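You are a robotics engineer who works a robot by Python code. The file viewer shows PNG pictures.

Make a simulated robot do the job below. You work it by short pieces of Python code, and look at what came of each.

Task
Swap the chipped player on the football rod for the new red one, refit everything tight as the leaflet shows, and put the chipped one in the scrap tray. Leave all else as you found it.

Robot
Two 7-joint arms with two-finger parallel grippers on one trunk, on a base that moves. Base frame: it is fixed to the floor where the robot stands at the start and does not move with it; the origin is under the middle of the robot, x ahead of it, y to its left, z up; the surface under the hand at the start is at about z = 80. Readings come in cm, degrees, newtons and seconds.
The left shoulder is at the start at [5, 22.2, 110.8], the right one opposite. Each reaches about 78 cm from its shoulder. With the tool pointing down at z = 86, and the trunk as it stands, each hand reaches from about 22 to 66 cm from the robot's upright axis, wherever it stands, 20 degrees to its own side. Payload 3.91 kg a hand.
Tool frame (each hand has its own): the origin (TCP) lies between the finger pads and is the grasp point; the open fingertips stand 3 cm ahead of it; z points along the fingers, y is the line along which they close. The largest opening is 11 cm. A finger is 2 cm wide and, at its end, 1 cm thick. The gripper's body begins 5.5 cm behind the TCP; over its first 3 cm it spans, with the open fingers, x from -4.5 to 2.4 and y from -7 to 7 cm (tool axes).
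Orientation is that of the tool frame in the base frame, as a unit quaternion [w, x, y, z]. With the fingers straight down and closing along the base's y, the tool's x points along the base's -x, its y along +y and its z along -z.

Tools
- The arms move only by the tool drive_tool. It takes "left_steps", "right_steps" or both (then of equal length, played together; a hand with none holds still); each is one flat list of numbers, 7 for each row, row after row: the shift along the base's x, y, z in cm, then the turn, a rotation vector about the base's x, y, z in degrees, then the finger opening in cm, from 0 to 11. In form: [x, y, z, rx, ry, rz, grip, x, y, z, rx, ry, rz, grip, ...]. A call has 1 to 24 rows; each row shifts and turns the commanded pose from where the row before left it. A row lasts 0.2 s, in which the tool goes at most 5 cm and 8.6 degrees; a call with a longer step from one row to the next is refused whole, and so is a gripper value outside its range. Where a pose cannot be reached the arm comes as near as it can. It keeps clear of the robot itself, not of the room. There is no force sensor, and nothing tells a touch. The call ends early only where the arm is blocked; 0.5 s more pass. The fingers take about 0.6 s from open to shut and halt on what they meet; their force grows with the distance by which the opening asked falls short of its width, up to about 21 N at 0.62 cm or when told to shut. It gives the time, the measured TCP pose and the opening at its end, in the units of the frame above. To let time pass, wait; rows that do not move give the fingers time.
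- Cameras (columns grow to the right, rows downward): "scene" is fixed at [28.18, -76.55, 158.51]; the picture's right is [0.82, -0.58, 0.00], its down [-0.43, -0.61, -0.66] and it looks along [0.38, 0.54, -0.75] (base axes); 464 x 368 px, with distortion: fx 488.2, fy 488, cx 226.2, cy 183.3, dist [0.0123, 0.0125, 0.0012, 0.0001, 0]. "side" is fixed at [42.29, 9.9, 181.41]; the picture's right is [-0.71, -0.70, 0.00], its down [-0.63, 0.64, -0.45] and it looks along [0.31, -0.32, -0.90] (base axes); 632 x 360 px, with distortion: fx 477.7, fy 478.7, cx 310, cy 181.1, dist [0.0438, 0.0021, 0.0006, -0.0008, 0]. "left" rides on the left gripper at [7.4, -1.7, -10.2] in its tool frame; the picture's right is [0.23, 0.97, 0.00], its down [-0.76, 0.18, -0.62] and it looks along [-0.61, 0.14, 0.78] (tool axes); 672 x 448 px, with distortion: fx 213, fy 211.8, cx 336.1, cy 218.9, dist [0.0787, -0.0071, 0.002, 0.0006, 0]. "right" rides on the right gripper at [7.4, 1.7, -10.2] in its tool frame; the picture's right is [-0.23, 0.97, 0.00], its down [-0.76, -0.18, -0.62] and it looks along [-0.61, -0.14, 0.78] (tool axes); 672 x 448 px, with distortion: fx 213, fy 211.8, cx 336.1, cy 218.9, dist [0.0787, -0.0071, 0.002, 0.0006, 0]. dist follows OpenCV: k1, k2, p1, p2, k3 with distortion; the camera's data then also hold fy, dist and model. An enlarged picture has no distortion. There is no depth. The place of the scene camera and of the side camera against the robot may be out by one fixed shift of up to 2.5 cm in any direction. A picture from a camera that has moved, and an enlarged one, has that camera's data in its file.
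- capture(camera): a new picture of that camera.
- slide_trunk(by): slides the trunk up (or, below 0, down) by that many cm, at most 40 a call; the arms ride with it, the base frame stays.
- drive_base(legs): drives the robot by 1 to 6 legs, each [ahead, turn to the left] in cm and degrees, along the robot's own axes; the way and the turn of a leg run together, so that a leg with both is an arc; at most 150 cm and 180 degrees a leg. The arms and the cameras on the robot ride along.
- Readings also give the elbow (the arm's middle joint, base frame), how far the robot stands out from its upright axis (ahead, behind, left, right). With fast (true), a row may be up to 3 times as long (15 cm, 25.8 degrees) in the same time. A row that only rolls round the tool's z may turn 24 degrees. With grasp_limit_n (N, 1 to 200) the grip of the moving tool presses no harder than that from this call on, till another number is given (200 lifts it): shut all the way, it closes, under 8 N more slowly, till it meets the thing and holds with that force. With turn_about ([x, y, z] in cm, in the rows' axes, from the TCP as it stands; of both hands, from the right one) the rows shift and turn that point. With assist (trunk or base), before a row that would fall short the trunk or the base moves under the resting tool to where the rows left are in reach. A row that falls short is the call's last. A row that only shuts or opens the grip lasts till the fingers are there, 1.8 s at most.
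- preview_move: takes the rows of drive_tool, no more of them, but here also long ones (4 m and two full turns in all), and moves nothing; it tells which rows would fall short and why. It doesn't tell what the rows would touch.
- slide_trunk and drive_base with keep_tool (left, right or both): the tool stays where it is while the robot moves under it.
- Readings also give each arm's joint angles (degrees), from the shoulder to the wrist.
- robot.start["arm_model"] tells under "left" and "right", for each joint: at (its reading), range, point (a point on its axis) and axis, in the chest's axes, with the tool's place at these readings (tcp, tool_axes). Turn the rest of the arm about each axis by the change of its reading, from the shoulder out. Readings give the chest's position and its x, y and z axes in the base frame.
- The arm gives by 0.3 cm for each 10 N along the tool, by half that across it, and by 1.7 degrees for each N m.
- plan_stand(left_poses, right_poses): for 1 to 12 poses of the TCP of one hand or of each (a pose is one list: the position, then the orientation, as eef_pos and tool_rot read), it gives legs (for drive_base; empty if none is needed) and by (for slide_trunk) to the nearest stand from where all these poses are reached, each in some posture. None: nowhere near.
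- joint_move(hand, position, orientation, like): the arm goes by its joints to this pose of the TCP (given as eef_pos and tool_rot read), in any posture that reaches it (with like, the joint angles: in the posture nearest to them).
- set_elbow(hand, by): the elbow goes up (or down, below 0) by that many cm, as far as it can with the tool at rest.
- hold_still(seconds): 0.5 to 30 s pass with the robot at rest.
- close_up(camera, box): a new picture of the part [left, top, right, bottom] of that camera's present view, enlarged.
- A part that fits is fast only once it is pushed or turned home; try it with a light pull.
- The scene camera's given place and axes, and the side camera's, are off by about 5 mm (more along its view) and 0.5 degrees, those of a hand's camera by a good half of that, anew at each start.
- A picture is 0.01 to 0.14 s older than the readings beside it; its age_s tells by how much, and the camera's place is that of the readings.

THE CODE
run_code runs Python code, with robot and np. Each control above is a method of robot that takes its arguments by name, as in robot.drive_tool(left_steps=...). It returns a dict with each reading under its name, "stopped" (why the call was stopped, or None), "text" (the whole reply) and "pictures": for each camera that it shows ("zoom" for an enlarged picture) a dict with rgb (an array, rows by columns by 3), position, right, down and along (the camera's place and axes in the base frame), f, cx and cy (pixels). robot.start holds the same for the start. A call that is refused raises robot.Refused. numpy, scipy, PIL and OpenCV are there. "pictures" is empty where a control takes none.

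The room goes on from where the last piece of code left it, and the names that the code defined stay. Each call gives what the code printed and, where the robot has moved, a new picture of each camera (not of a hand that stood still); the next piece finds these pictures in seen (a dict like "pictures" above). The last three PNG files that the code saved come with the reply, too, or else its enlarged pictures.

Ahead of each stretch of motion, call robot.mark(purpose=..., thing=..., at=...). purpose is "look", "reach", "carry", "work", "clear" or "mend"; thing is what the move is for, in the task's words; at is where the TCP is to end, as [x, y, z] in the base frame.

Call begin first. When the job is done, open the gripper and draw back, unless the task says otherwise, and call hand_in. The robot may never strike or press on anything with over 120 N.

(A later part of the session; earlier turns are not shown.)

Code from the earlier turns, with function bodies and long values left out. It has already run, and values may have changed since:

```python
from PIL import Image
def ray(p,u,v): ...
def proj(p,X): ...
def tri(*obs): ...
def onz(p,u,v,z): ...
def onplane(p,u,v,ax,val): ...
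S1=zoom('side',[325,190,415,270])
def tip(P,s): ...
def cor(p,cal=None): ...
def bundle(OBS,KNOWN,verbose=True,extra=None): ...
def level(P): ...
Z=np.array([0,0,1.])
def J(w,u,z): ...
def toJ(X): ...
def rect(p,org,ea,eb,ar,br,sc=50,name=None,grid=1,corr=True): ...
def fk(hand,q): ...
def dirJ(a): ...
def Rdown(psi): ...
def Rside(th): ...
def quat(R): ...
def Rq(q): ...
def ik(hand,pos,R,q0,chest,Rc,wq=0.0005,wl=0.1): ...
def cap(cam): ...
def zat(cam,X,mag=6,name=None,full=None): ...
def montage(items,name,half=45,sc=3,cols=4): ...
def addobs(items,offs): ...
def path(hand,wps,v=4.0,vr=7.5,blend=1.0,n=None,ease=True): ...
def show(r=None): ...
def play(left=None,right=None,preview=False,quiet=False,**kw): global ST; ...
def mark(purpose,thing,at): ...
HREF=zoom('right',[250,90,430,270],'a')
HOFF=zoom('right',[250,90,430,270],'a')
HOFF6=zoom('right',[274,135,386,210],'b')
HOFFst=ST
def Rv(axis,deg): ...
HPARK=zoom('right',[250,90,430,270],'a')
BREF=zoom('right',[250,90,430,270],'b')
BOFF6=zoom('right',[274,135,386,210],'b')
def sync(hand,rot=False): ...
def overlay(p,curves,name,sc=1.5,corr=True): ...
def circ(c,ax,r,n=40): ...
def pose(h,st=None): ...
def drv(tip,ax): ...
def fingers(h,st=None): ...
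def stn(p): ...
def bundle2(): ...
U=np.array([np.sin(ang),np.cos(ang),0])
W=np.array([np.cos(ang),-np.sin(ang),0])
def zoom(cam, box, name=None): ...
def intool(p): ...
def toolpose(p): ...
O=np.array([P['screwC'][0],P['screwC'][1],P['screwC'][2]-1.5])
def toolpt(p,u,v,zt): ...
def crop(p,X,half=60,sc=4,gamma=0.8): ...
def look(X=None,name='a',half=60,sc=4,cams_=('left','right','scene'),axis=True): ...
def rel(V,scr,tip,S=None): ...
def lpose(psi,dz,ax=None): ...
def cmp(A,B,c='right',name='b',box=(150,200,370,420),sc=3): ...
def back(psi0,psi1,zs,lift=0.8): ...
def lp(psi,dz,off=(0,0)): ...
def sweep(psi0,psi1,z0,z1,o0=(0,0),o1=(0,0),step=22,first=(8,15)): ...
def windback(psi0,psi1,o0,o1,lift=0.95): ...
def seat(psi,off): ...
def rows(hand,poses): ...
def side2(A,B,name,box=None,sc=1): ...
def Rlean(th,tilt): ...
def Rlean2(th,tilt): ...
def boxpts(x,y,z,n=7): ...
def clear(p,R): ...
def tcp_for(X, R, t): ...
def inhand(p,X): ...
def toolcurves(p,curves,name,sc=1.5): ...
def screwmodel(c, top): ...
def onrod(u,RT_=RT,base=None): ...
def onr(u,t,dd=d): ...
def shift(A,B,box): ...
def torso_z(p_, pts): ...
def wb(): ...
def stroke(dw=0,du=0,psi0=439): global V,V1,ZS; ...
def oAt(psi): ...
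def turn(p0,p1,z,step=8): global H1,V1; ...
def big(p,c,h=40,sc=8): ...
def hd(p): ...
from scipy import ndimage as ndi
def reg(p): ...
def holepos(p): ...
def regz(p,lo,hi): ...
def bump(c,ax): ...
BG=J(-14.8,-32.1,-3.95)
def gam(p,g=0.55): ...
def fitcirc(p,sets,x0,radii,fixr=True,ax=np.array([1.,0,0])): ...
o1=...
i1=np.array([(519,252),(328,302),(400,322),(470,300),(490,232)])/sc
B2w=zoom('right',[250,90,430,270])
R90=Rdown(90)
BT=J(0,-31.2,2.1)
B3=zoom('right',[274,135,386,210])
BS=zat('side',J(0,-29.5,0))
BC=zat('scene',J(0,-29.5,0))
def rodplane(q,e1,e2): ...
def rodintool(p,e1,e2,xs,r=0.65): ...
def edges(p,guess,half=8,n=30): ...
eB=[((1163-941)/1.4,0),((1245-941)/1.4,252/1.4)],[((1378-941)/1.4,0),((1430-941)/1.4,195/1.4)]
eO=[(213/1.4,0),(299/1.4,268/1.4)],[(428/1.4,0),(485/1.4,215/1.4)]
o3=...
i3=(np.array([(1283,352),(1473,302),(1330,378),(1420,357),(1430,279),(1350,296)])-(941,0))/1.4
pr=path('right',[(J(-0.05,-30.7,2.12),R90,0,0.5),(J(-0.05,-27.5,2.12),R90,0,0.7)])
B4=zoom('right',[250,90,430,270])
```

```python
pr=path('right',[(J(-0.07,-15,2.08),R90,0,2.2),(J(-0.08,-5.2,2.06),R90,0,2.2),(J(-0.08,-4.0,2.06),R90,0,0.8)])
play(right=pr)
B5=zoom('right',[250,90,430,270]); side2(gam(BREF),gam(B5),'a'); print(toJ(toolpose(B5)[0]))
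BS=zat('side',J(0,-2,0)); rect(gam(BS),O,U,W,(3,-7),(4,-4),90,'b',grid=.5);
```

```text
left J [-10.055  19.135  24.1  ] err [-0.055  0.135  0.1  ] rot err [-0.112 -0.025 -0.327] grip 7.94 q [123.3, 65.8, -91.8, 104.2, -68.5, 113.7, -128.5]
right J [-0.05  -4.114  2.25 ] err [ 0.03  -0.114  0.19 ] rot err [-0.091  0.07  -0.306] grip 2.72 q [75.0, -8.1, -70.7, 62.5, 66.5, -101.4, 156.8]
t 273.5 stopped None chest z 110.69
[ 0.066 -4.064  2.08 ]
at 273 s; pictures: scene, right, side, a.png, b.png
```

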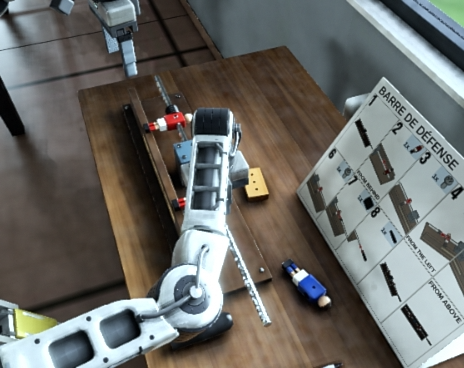

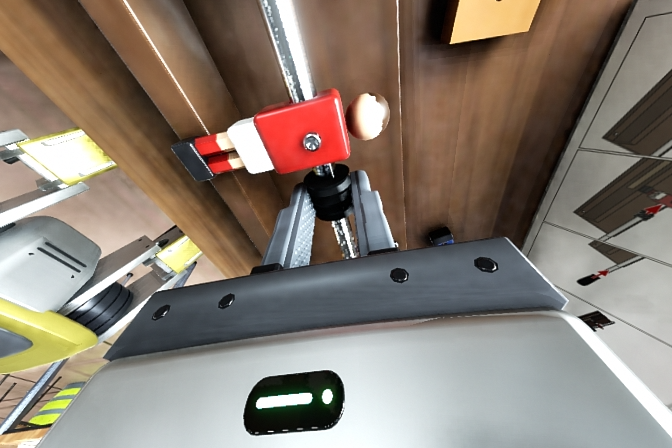

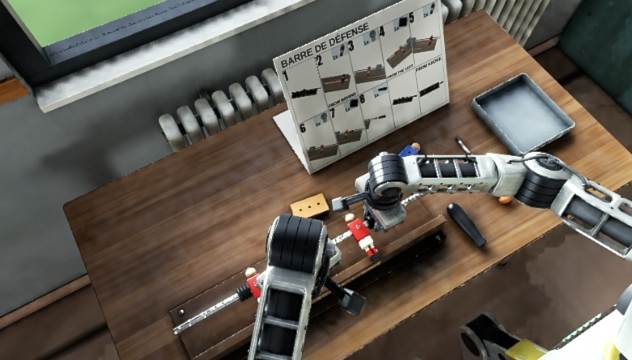

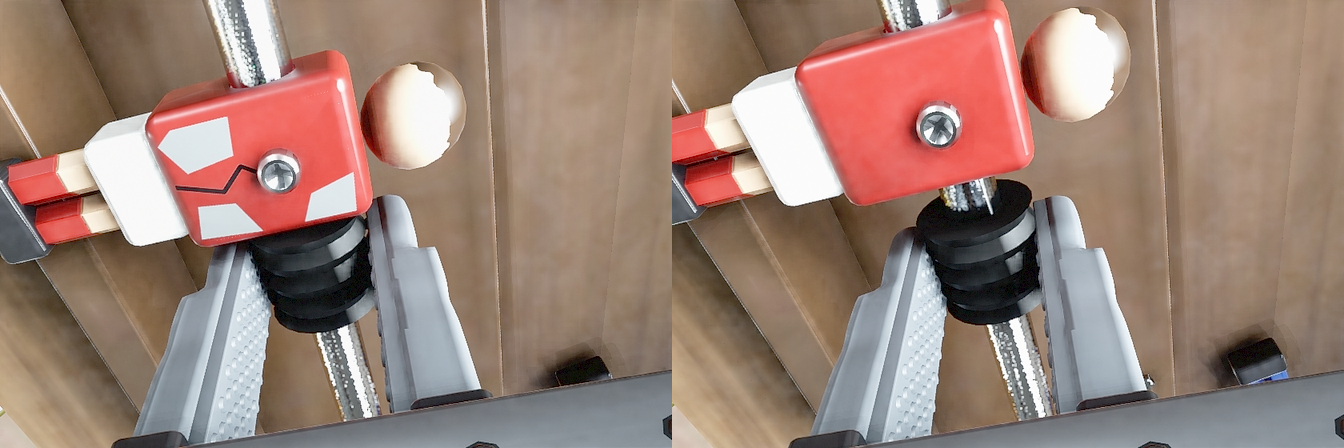

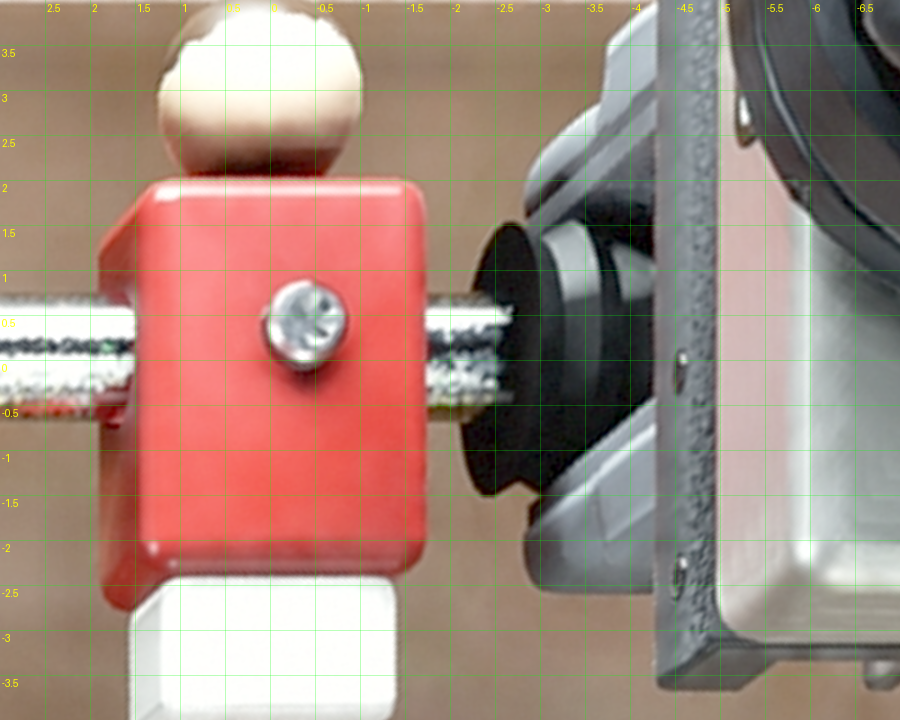

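```python
mark('work','bumper',J(-0.08,-2.8,2.06))
play(right=[(J(-0.08,u,2.04),R90,0) for u in (-3.6,-3.3,-3.1,-2.95,-2.82,-2.82)])
B6=zoom('right',[250,90,430,270]); side2(gam(BREF),gam(B6),'a'); print(toJ(toolpose(B6)[0]))
BS=zat('side',J(0,-2,0)); a=rect(gam(BS),O,U,W,(3,-7),(4,-4),80,None,grid=.5); b=rect(gam(S1),O,U,W,(3,-7),(4,-4),80,None,grid=.5)
Image.fromarray(np.hstack([np.array(b),np.array(a)])).save('b.png')
```

```text
left J [-10.069  19.111  24.12 ] err [-0.069  0.111  0.12 ] rot err [-0.112 -0.025 -0.327] grip 7.94 q [123.3, 65.8, -91.8, 104.2, -68.5, 113.7, -128.5]
right J [-0.015 -3.09   2.26 ] err [ 0.065 -0.27   0.22 ] rot err [-0.343  0.118 -0.054] grip 2.72 q [75.5, -10.6, -70.7, 58.9, 66.2, -101.0, 155.9]
t 274.8 stopped None chest z 110.7
[-0.076 -3.046  2.2  ]
at 275 s; pictures: scene, right, side, a.png, b.png
```

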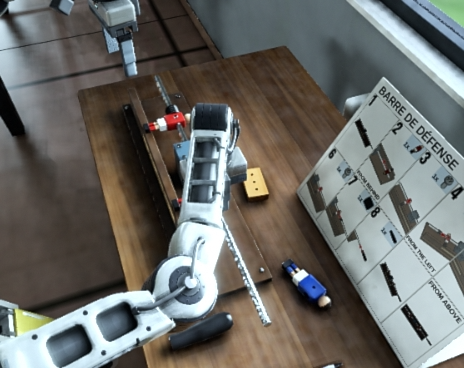

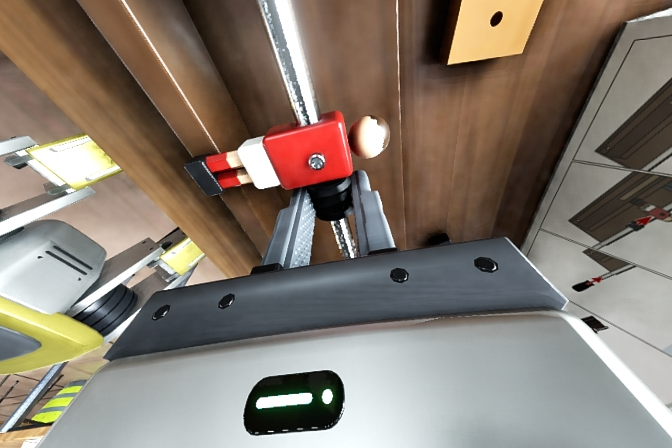

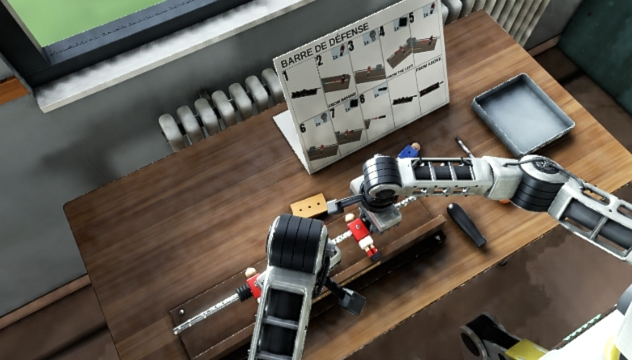

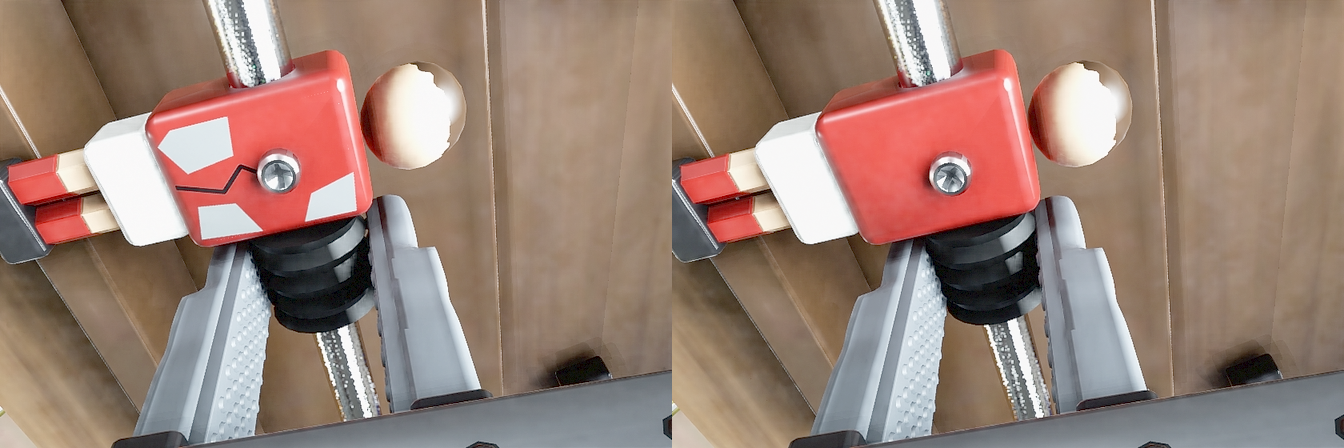

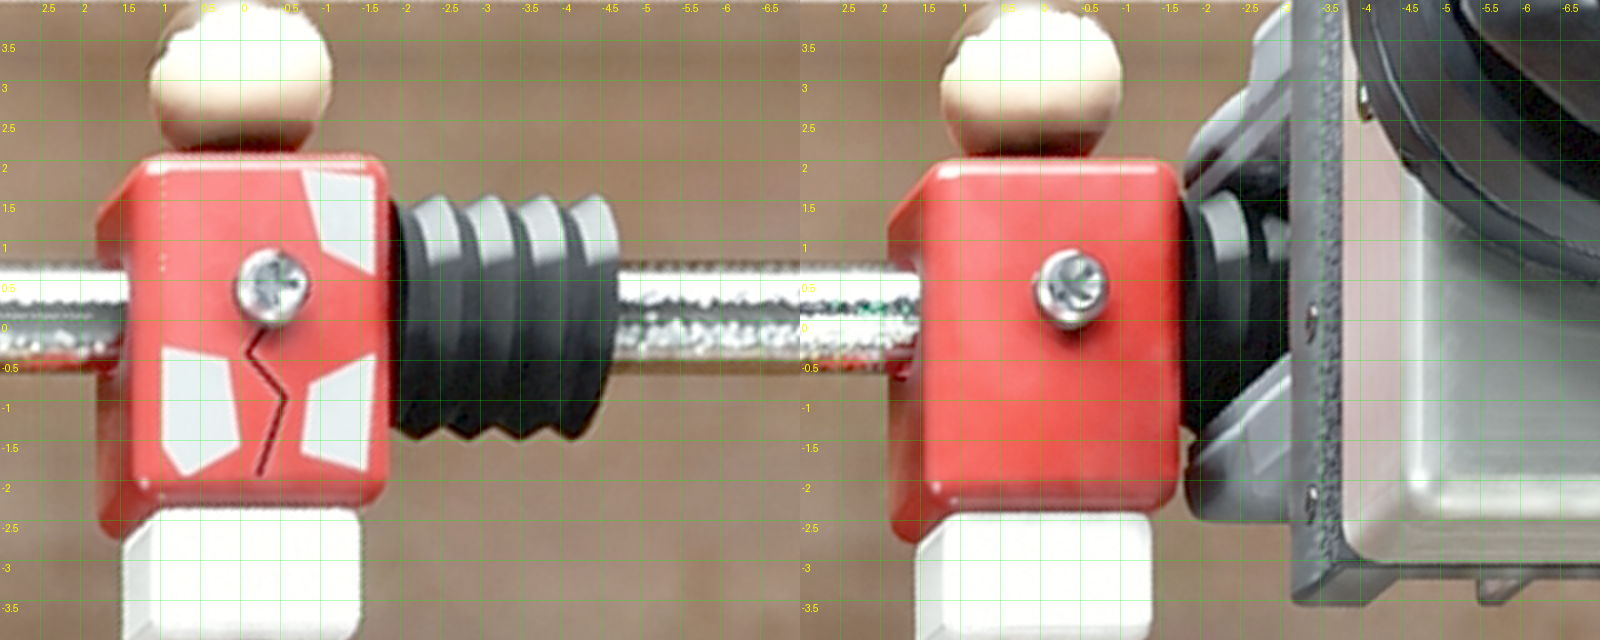

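```python
pB=J(-0.08,-3.0,2.04)
mark('clear','bumper',pB+4*Z)
play(right=[(J(-0.08,-2.9,2.04),R90,0),(J(-0.08,-2.95,2.04),R90,3.1),(pB,R90,4.4)])
B7=zoom('right',[250,90,430,270]); side2(gam(BREF),gam(B7),'a'); print(toJ(toolpose(B7)[0]))
BS=zat('side',J(0,-2,0)); a=rect(gam(BS),O,U,W,(3,-7),(4,-4),80,None,grid=.5); b=rect(gam(S1),O,U,W,(3,-7),(4,-4),80,None,grid=.5)
Image.fromarray(np.hstack([np.array(b),np.array(a)])).save('b.png')
HS=zat('side',J(-10,-23.5,-6),5); HC_=zat('scene',J(-10,-23.5,-6),4)
Image.fromarray(np.hstack([np.array(rect(gam(p_),J(0,0,-5.9),U,W,(-19,-28),(-2,-18),50,None,1)) for p_ in (HS,HC_,HPARK)])).save('c.png')
```

```text
left J [-10.031  19.162  24.1  ] err [-0.031  0.162  0.1  ] rot err [-0.112 -0.025 -0.327] grip 7.94 q [123.3, 65.8, -91.8, 104.2, -68.5, 113.8, -128.5]
right J [ 0.02  -2.914  2.04 ] err [0.1   0.086 0.   ] rot err [-0.182  0.14  -0.145] grip 4.41 q [75.3, -10.4, -70.7, 59.4, 66.1, -100.9, 156.0]
t 275.7 stopped None chest z 110.69
[ 0.219 -2.867  2.073]
at 276 s; pictures: scene, right, side, a.png, b.png, c.png
```

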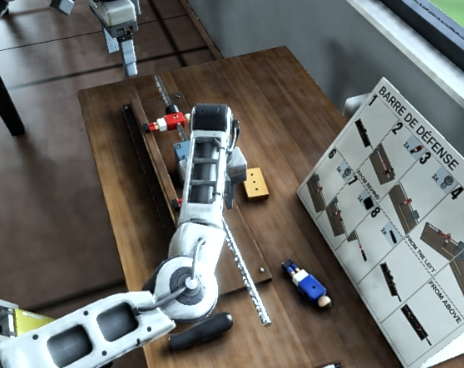

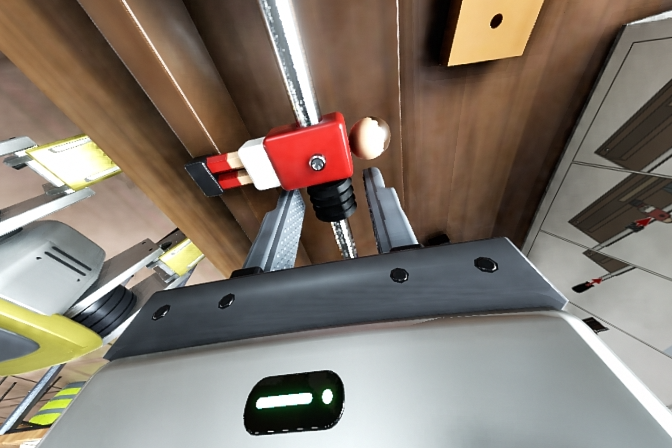

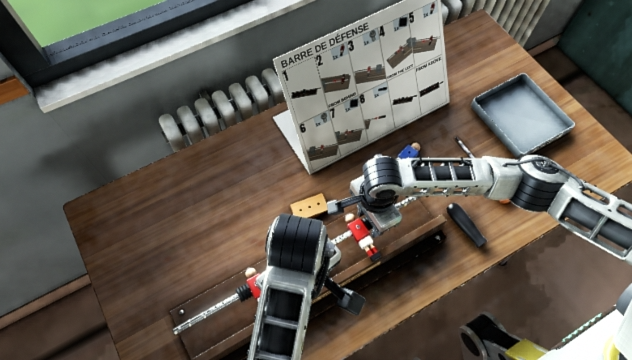

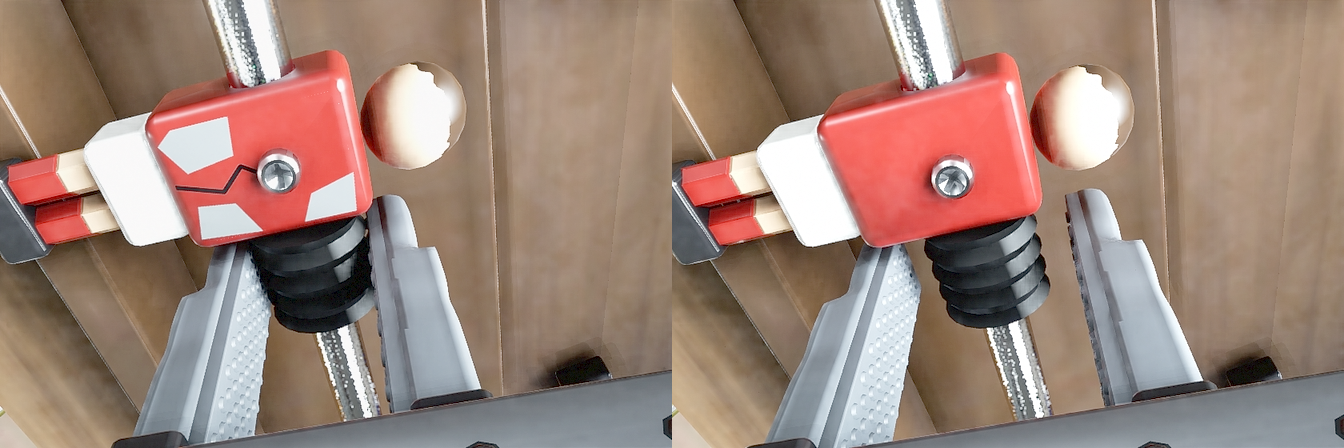

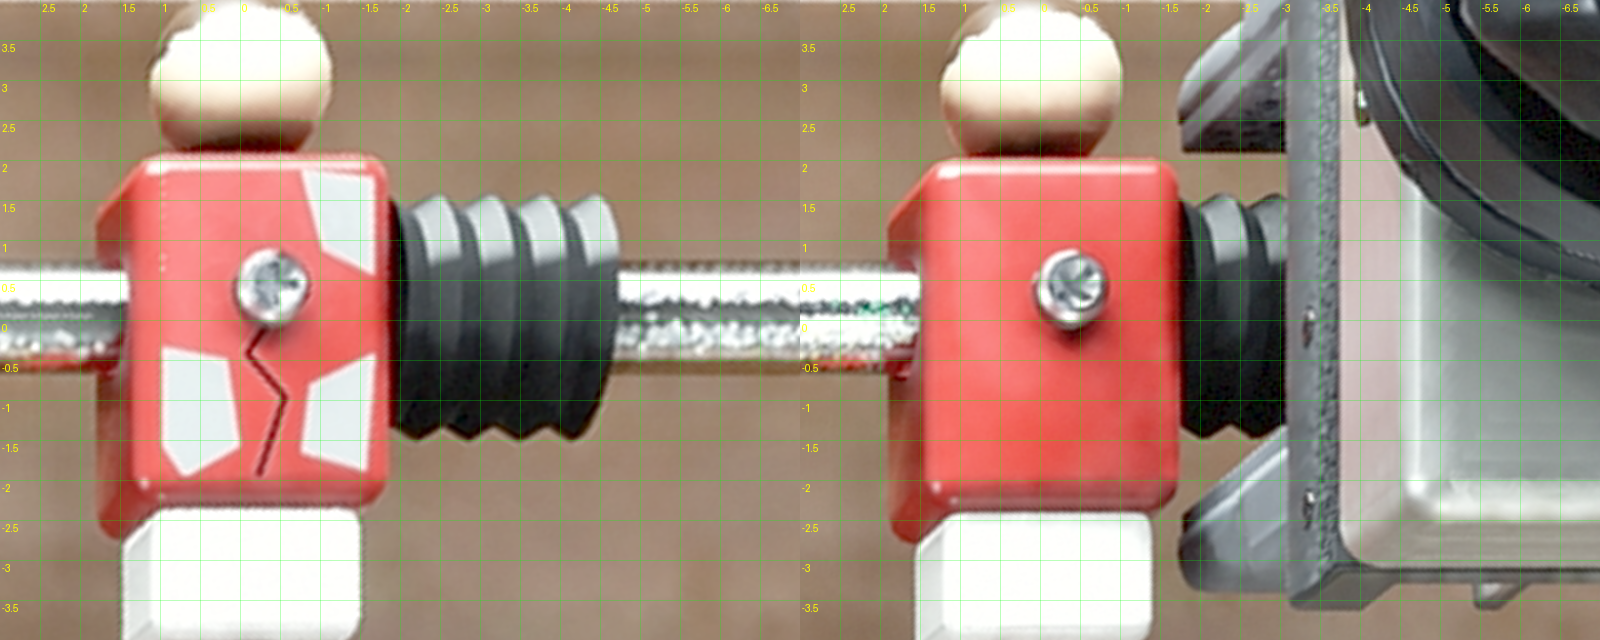

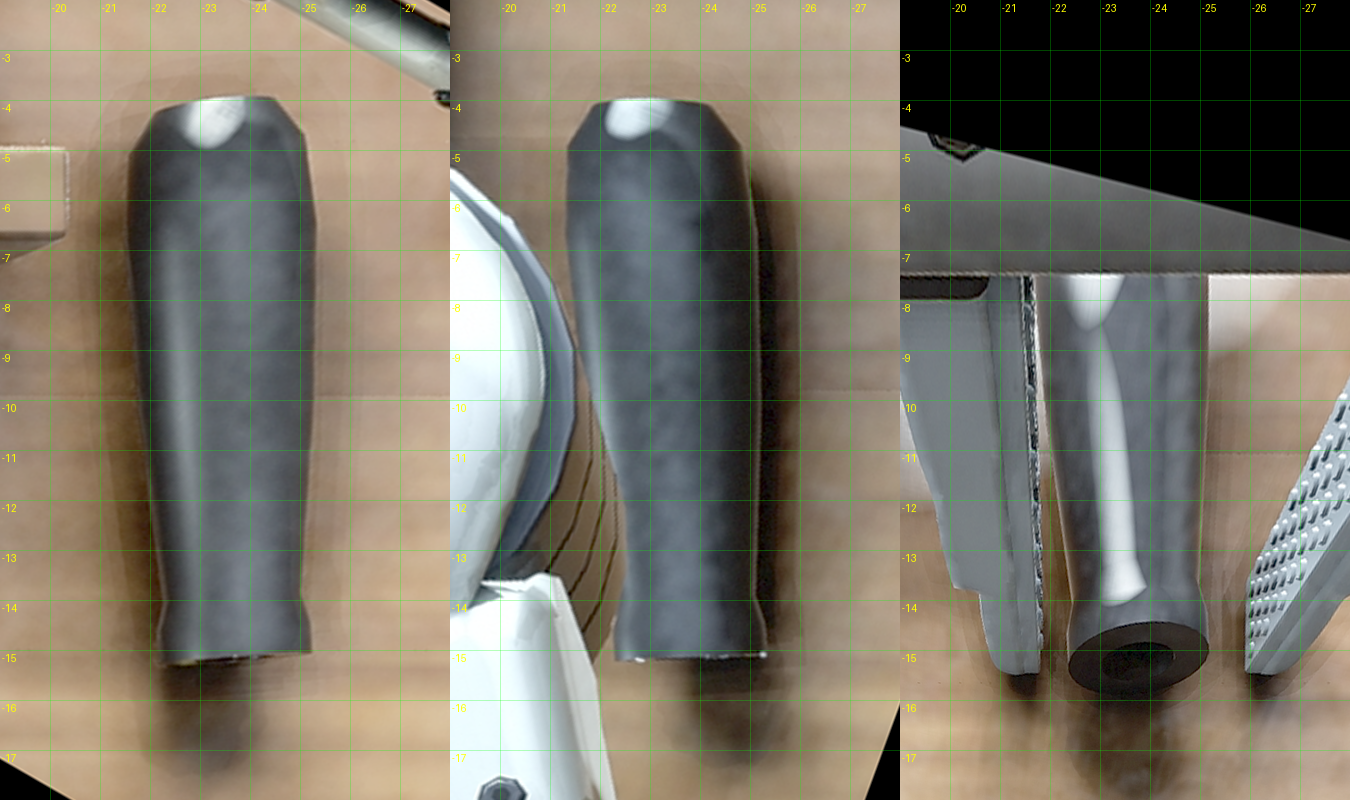

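```python
RHg=Rv(Z,2.5)@Rv(-U,2.4)@Rdown(180); HG=J(-13.8,-23.7,-4.05)
mark('reach','handle',HG)
pr=path('right',[(J(-0.08,-3.1,5.8),R90,4.6,2.2),(J(-11.5,-20.5,5.5),Rdown(162),4.6),(HG+5.2*Z,RHg,4.6),(HG+2.3*Z,RHg,4.6,2.2)]); pr+=[pr[-1]]
print([toJ(p).round(1).tolist() for p,R,g in pr])
play(right=pr,preview=True)
play(right=pr)
H5=zoom('right',[250,70,430,270]); tp,tR=toolpose(H5); print(toJ(tp))
rect(gam(intool(H5)),np.array([0,0,4.35]),np.array([0,1.,0]),np.array([1.,0,0]),(-4,4),(4,-10),70,'a',grid=.5);
```

```text
[[-0.1, -3.0, 3.1], [-0.1, -3.1, 5.1], [-0.9, -4.3, 5.8], [-2.0, -6.1, 5.7], [-3.2, -7.8, 5.7], [-4.3, -9.6, 5.7], [-5.5, -11.3, 5.7], [-6.6, -13.1, 5.6], [-7.8, -14.8, 5.6], [-8.9, -16.6, 5.6], [-10.1, -18.3, 5.5], [-11.2, -20.0, 5.4], [-12.1, -21.3, 4.4], [-12.9, -22.5, 2.8], [-13.6, -23.5, 1.3], [-13.8, -23.7, -0.7], [-13.8, -23.7, -1.8], [-13.8, -23.7, -1.8]]
18 rows: every row is in reach
left J [-10.036  19.182  24.11 ] err [-0.036  0.182  0.11 ] rot err [-0.112 -0.025 -0.327] grip 7.94 q [123.2, 65.9, -91.8, 104.2, -68.5, 113.7, -128.5]
right J [-13.801 -23.824  -1.7  ] err [-0.001 -0.124  0.05 ] rot err [-0.151 -0.276 -0.187] grip 4.59 q [72.4, 38.6, -84.7, 126.9, 72.9, -93.5, 85.6]
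t 279.8 stopped None chest z 110.74
[-13.857 -23.75   -1.593]
at 280 s; pictures: scene, right, side, a.png
```

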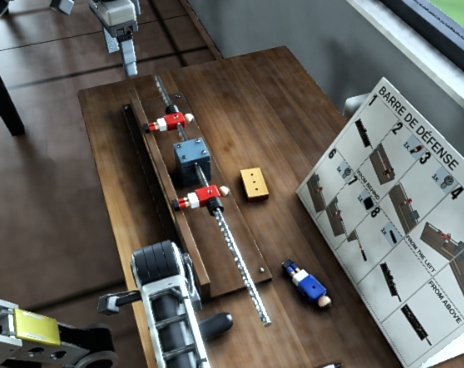

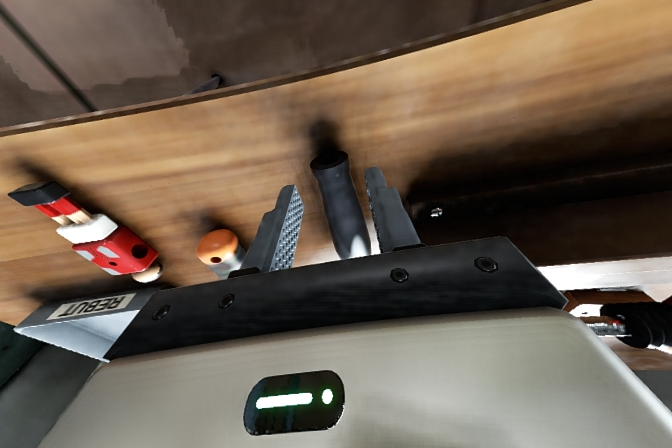

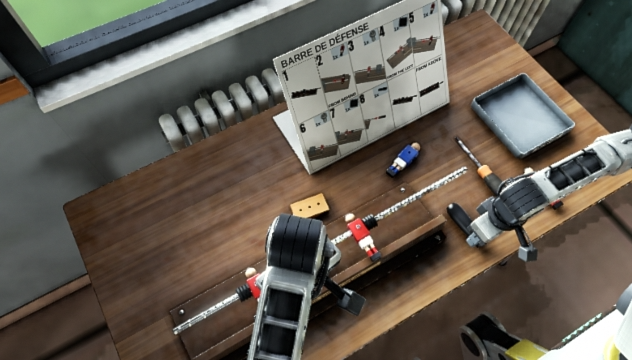

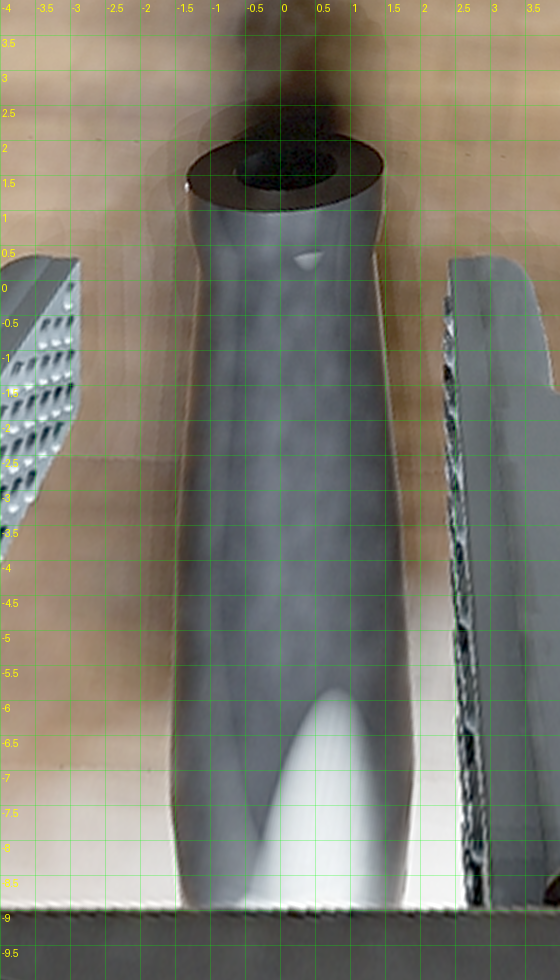

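```python
HG2=HG+RHg@np.array([0.15,0.07,0]); RHg2=Rv(Z,0.4)@RHg
mark('reach','handle',HG2)
pr=path('right',[(HG2+1.0*Z,RHg2,4.2,1.5),(HG2,RHg2,3.8,1.0)]); pr+=[pr[-1],(HG2,RHg2,0.0)]
play(right=pr)
H6=zoom('right',[274,135,386,210]); H6w=zoom('right',[250,90,430,270]); print(toJ(toolpose(H6)[0]), HOFFst['right_grip_width'])
Image.fromarray(np.hstack([gam(HOFF6)['rgb'],gam(H6)['rgb']])).resize((1882,627),Image.BICUBIC).save('a.png')
side2(gam(HOFF),gam(H6w),'b')
```

```text
left J [-10.036  19.182  24.11 ] err [-0.036  0.182  0.11 ] rot err [-0.112 -0.025 -0.327] grip 7.94 q [123.2, 65.9, -91.8, 104.2, -68.5, 113.7, -128.5]
right J [-13.937 -23.705  -3.84 ] err [ 0.016 -0.068  0.217] rot err [-0.16  -0.278 -0.132] grip 2.53 q [69.8, 38.4, -86.8, 125.7, 69.1, -91.4, 84.7]
t 281.8 stopped None chest z 110.73
[-13.943 -23.723  -3.925] 2.7
at 282 s; pictures: scene, right, side, a.png, b.png
```

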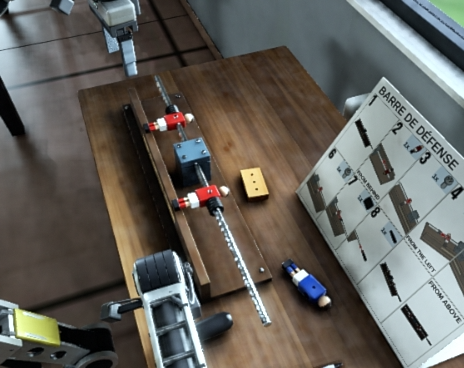

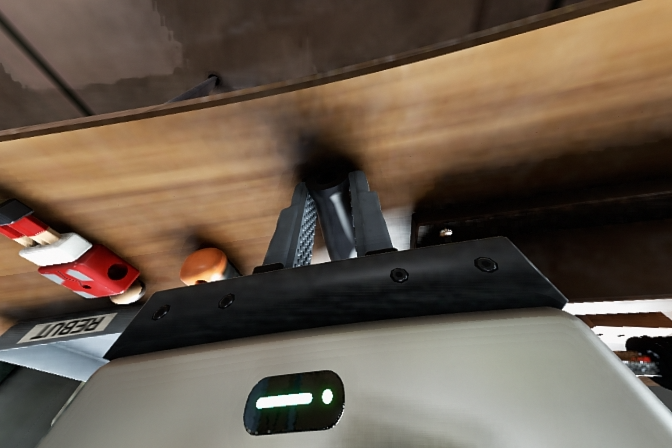

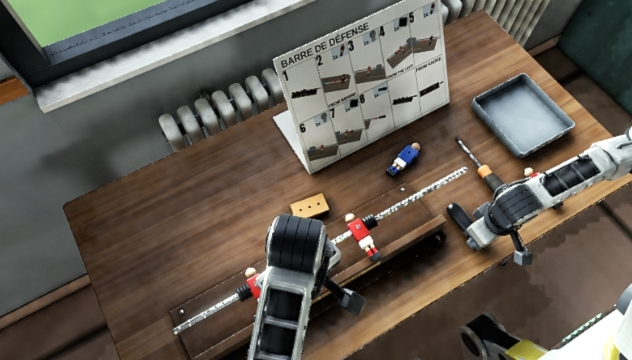

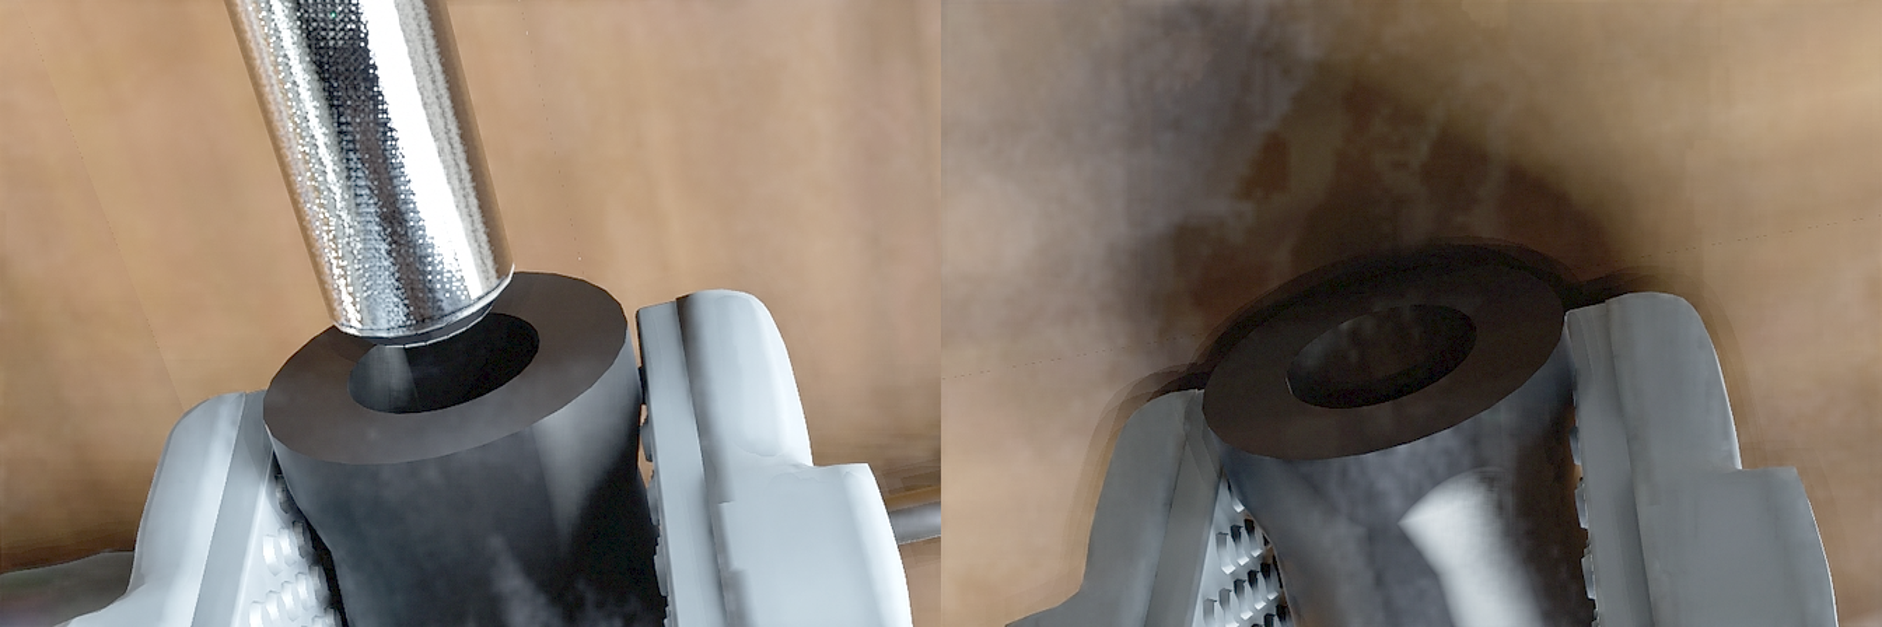

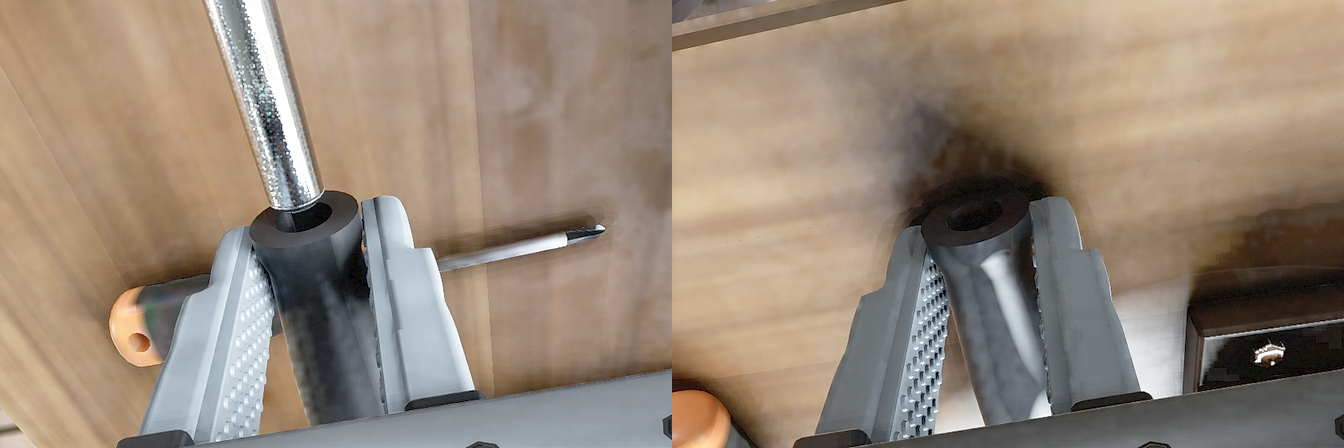

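```python
HT=J(-0.03,-30.85,2.1)
pr=path('right',[(HG2+1.5*Z-0.1*W,RHg2,0,1.5),(J(-14.2,-25,0.6),Rv(-U,2.4)@Rdown(170),0),(J(-8.5,-30.8,2.1),Rdown(120),0),(J(-0.3,-32.4,2.1),R90,0),(HT,R90,0,0.8)]); pr+=[pr[-1]]
def clr(p,R):
    m=9
    for x,r in [(1.4,1.4),(0,1.25),(-2,1.4),(-4,1.6),(-6,1.7),(-7.5,1.7),(-9.6,1.2)]:
        X=toJ(p+R@np.array([x,0,2.1])); m=min(m,np.linalg.norm(X-np.array([0,min(max(X[1],-29.1),0),0]))-r-0.7)
    return round(float(m),1)
print([clr(p,R) for p,R,g in pr])
play(right=pr,preview=True)
mark('carry','handle',HT)
play(right=pr)
H7=zoom('right',[274,135,386,210]); H7w=zoom('right',[250,90,430,270]); print(toJ(toolpose(H7)[0]))
Image.fromarray(np.hstack([np.array(rect(gam(intool(p_)),np.array([0,0,2.1]),np.array([0,1.,0]),np.array([1.,0,0]),(-2.5,2.5),(6,-6.5),90,None,grid=.5)) for p_ in (HOFF,H7w)])).save('a.png')
BS=zat('side',J(0,-31,0),5); rect(gam(BS),O,W,U,(-3,3),(-25,-42),70,'b',grid=.5);
Image.fromarray(np.hstack([np.array(rect(gam(intool(p_)),np.array([0,0,2.1]),np.array([0,1.,0]),np.array([1.,0,0]),(-2,2),(4,0),180,None,grid=.5)) for p_ in (HOFF6,H7)])).save('c.png')
```

```text
[4.8, 3.7, 3.0, 2.5, 2.2, 2.7, 3.8, 4.6, 5.4, 5.9, 5.2, 3.5, 1.6, 0.0, -0.6, -1.4, -1.7, -1.7]
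18 rows: every row is in reach
left J [-10.034  19.172  24.11 ] err [-0.034  0.172  0.11 ] rot err [-0.112 -0.025 -0.327] grip 7.94 q [123.2, 65.9, -91.9, 104.3, -68.5, 113.6, -128.5]
right J [ -0.027 -30.949   2.05 ] err [ 0.003 -0.099 -0.05 ] rot err [-0.161 -0.021 -0.054] grip 2.53 q [75.2, 40.4, -74.3, 97.3, 79.5, -97.4, 145.5]
t 287.0 stopped None chest z 110.99
[  0.111 -30.882   2.089]
at 288 s; pictures: scene, right, side, a.png, b.png, c.png
```

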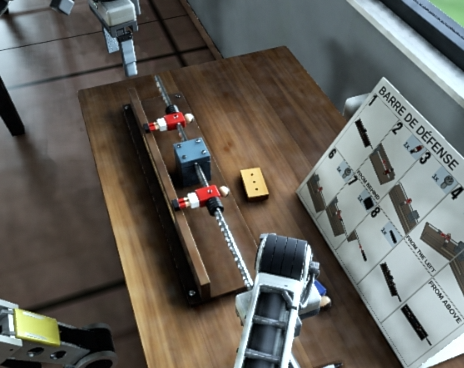

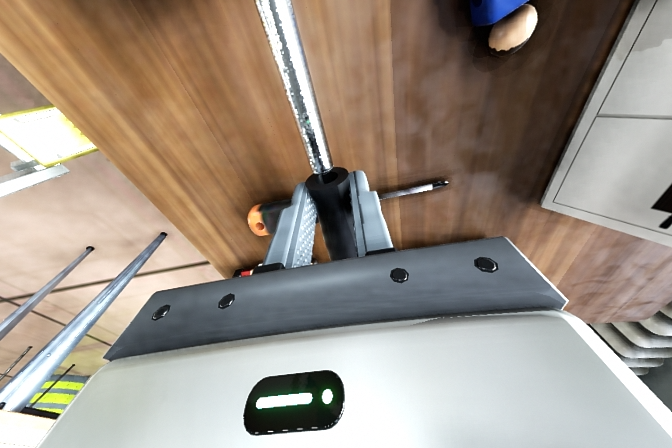

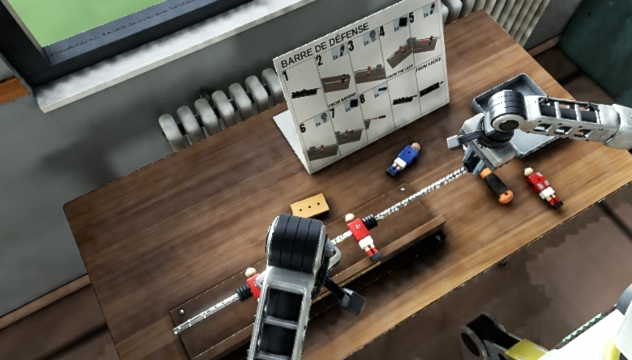

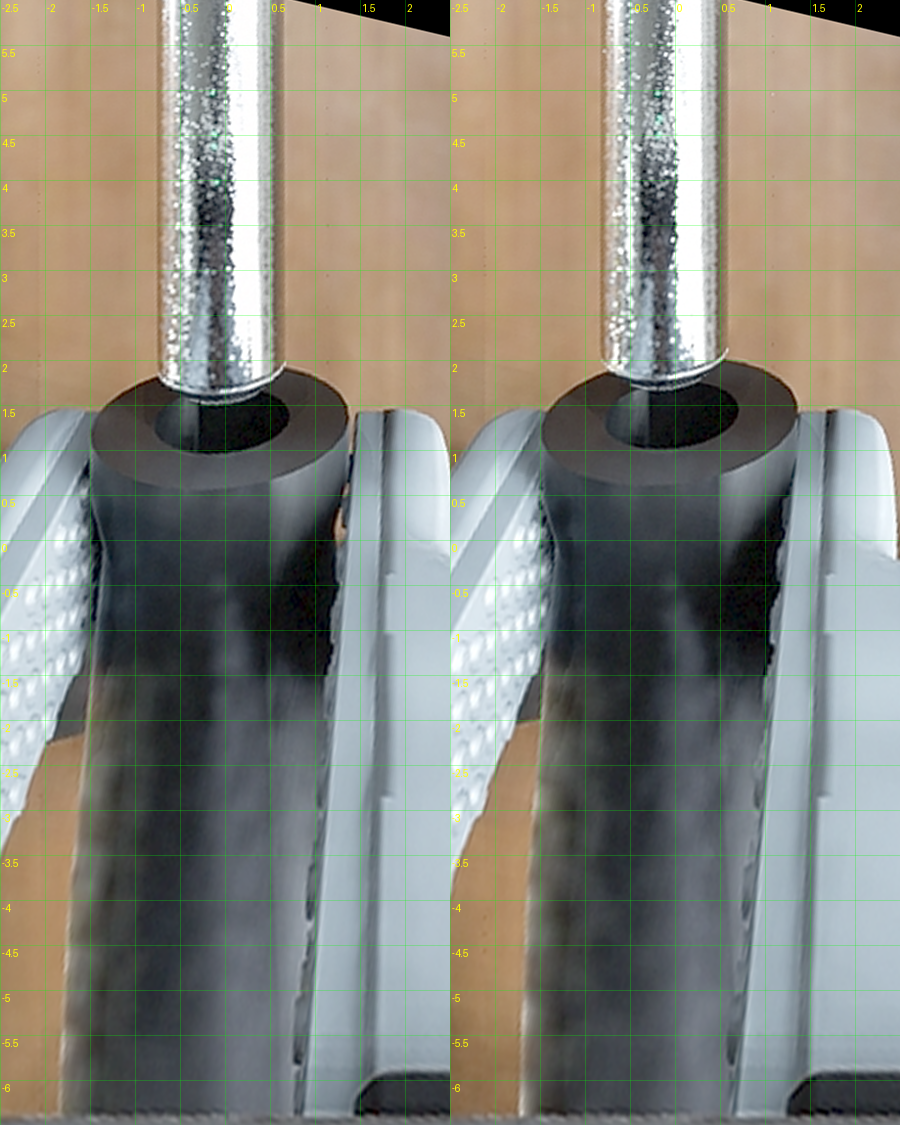

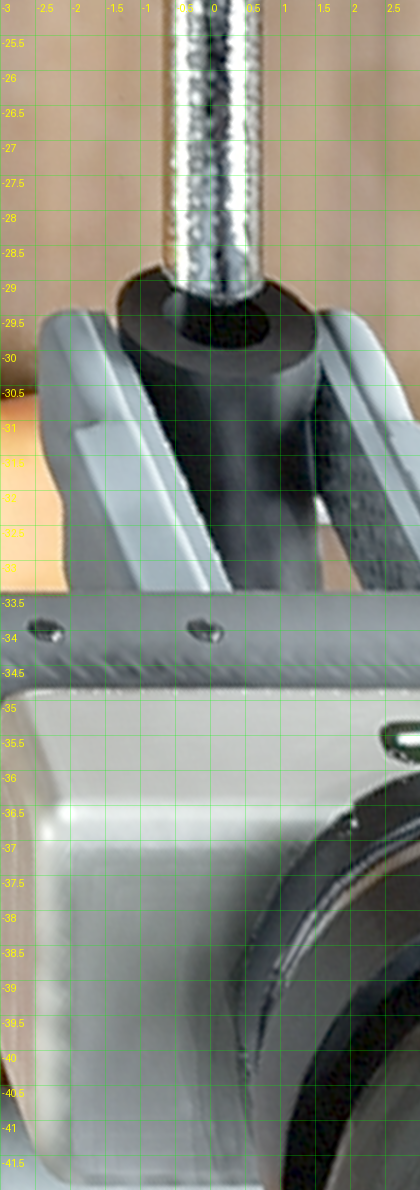

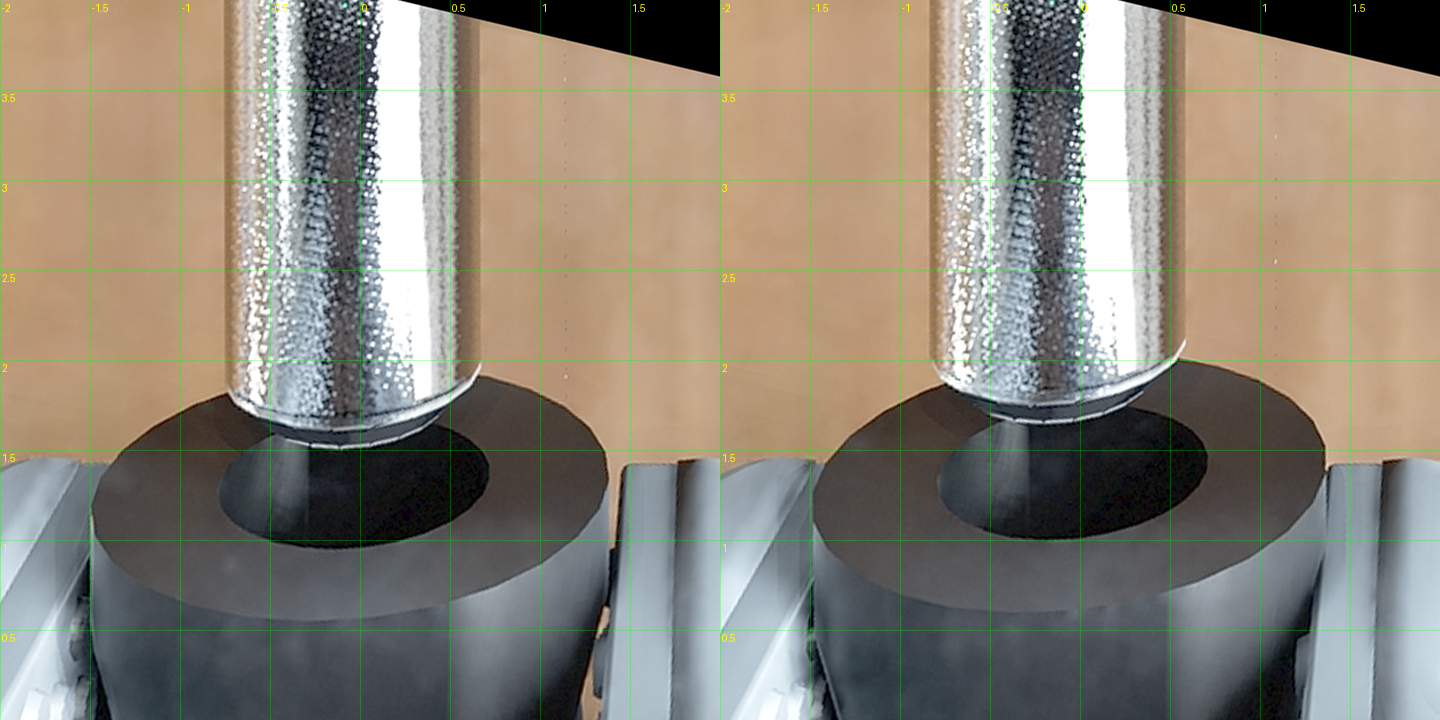

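```python
a=[np.array(rect(gam(intool(p_)),np.array([0,0,2.1]),np.array([0,1.,0]),np.array([1.,0,0]),(-2.5,2.5),(2.5,-6.5),90,None,grid=.5)) for p_ in (HREF,HOFF,H6w,H7w)]
Image.fromarray(np.hstack(a)).save('a.png')
tp,tR=toolpose(H7)
hm=[circ(tp+tR@np.array([x,0,2.1]),tR[:,0],r) for x,r in [(1.35,1.4),(-6,1.7),(-8.5,1.6),(-9.65,1.1)]]
overlay(gam(zat('left',J(0,-34,0),6)),hm,'b',sc=2); overlay(gam(zat('scene',J(0,-36,0),5)),hm,'c',sc=2);
```

```text
at 288 s; pictures: a.png, b.png, c.png
```

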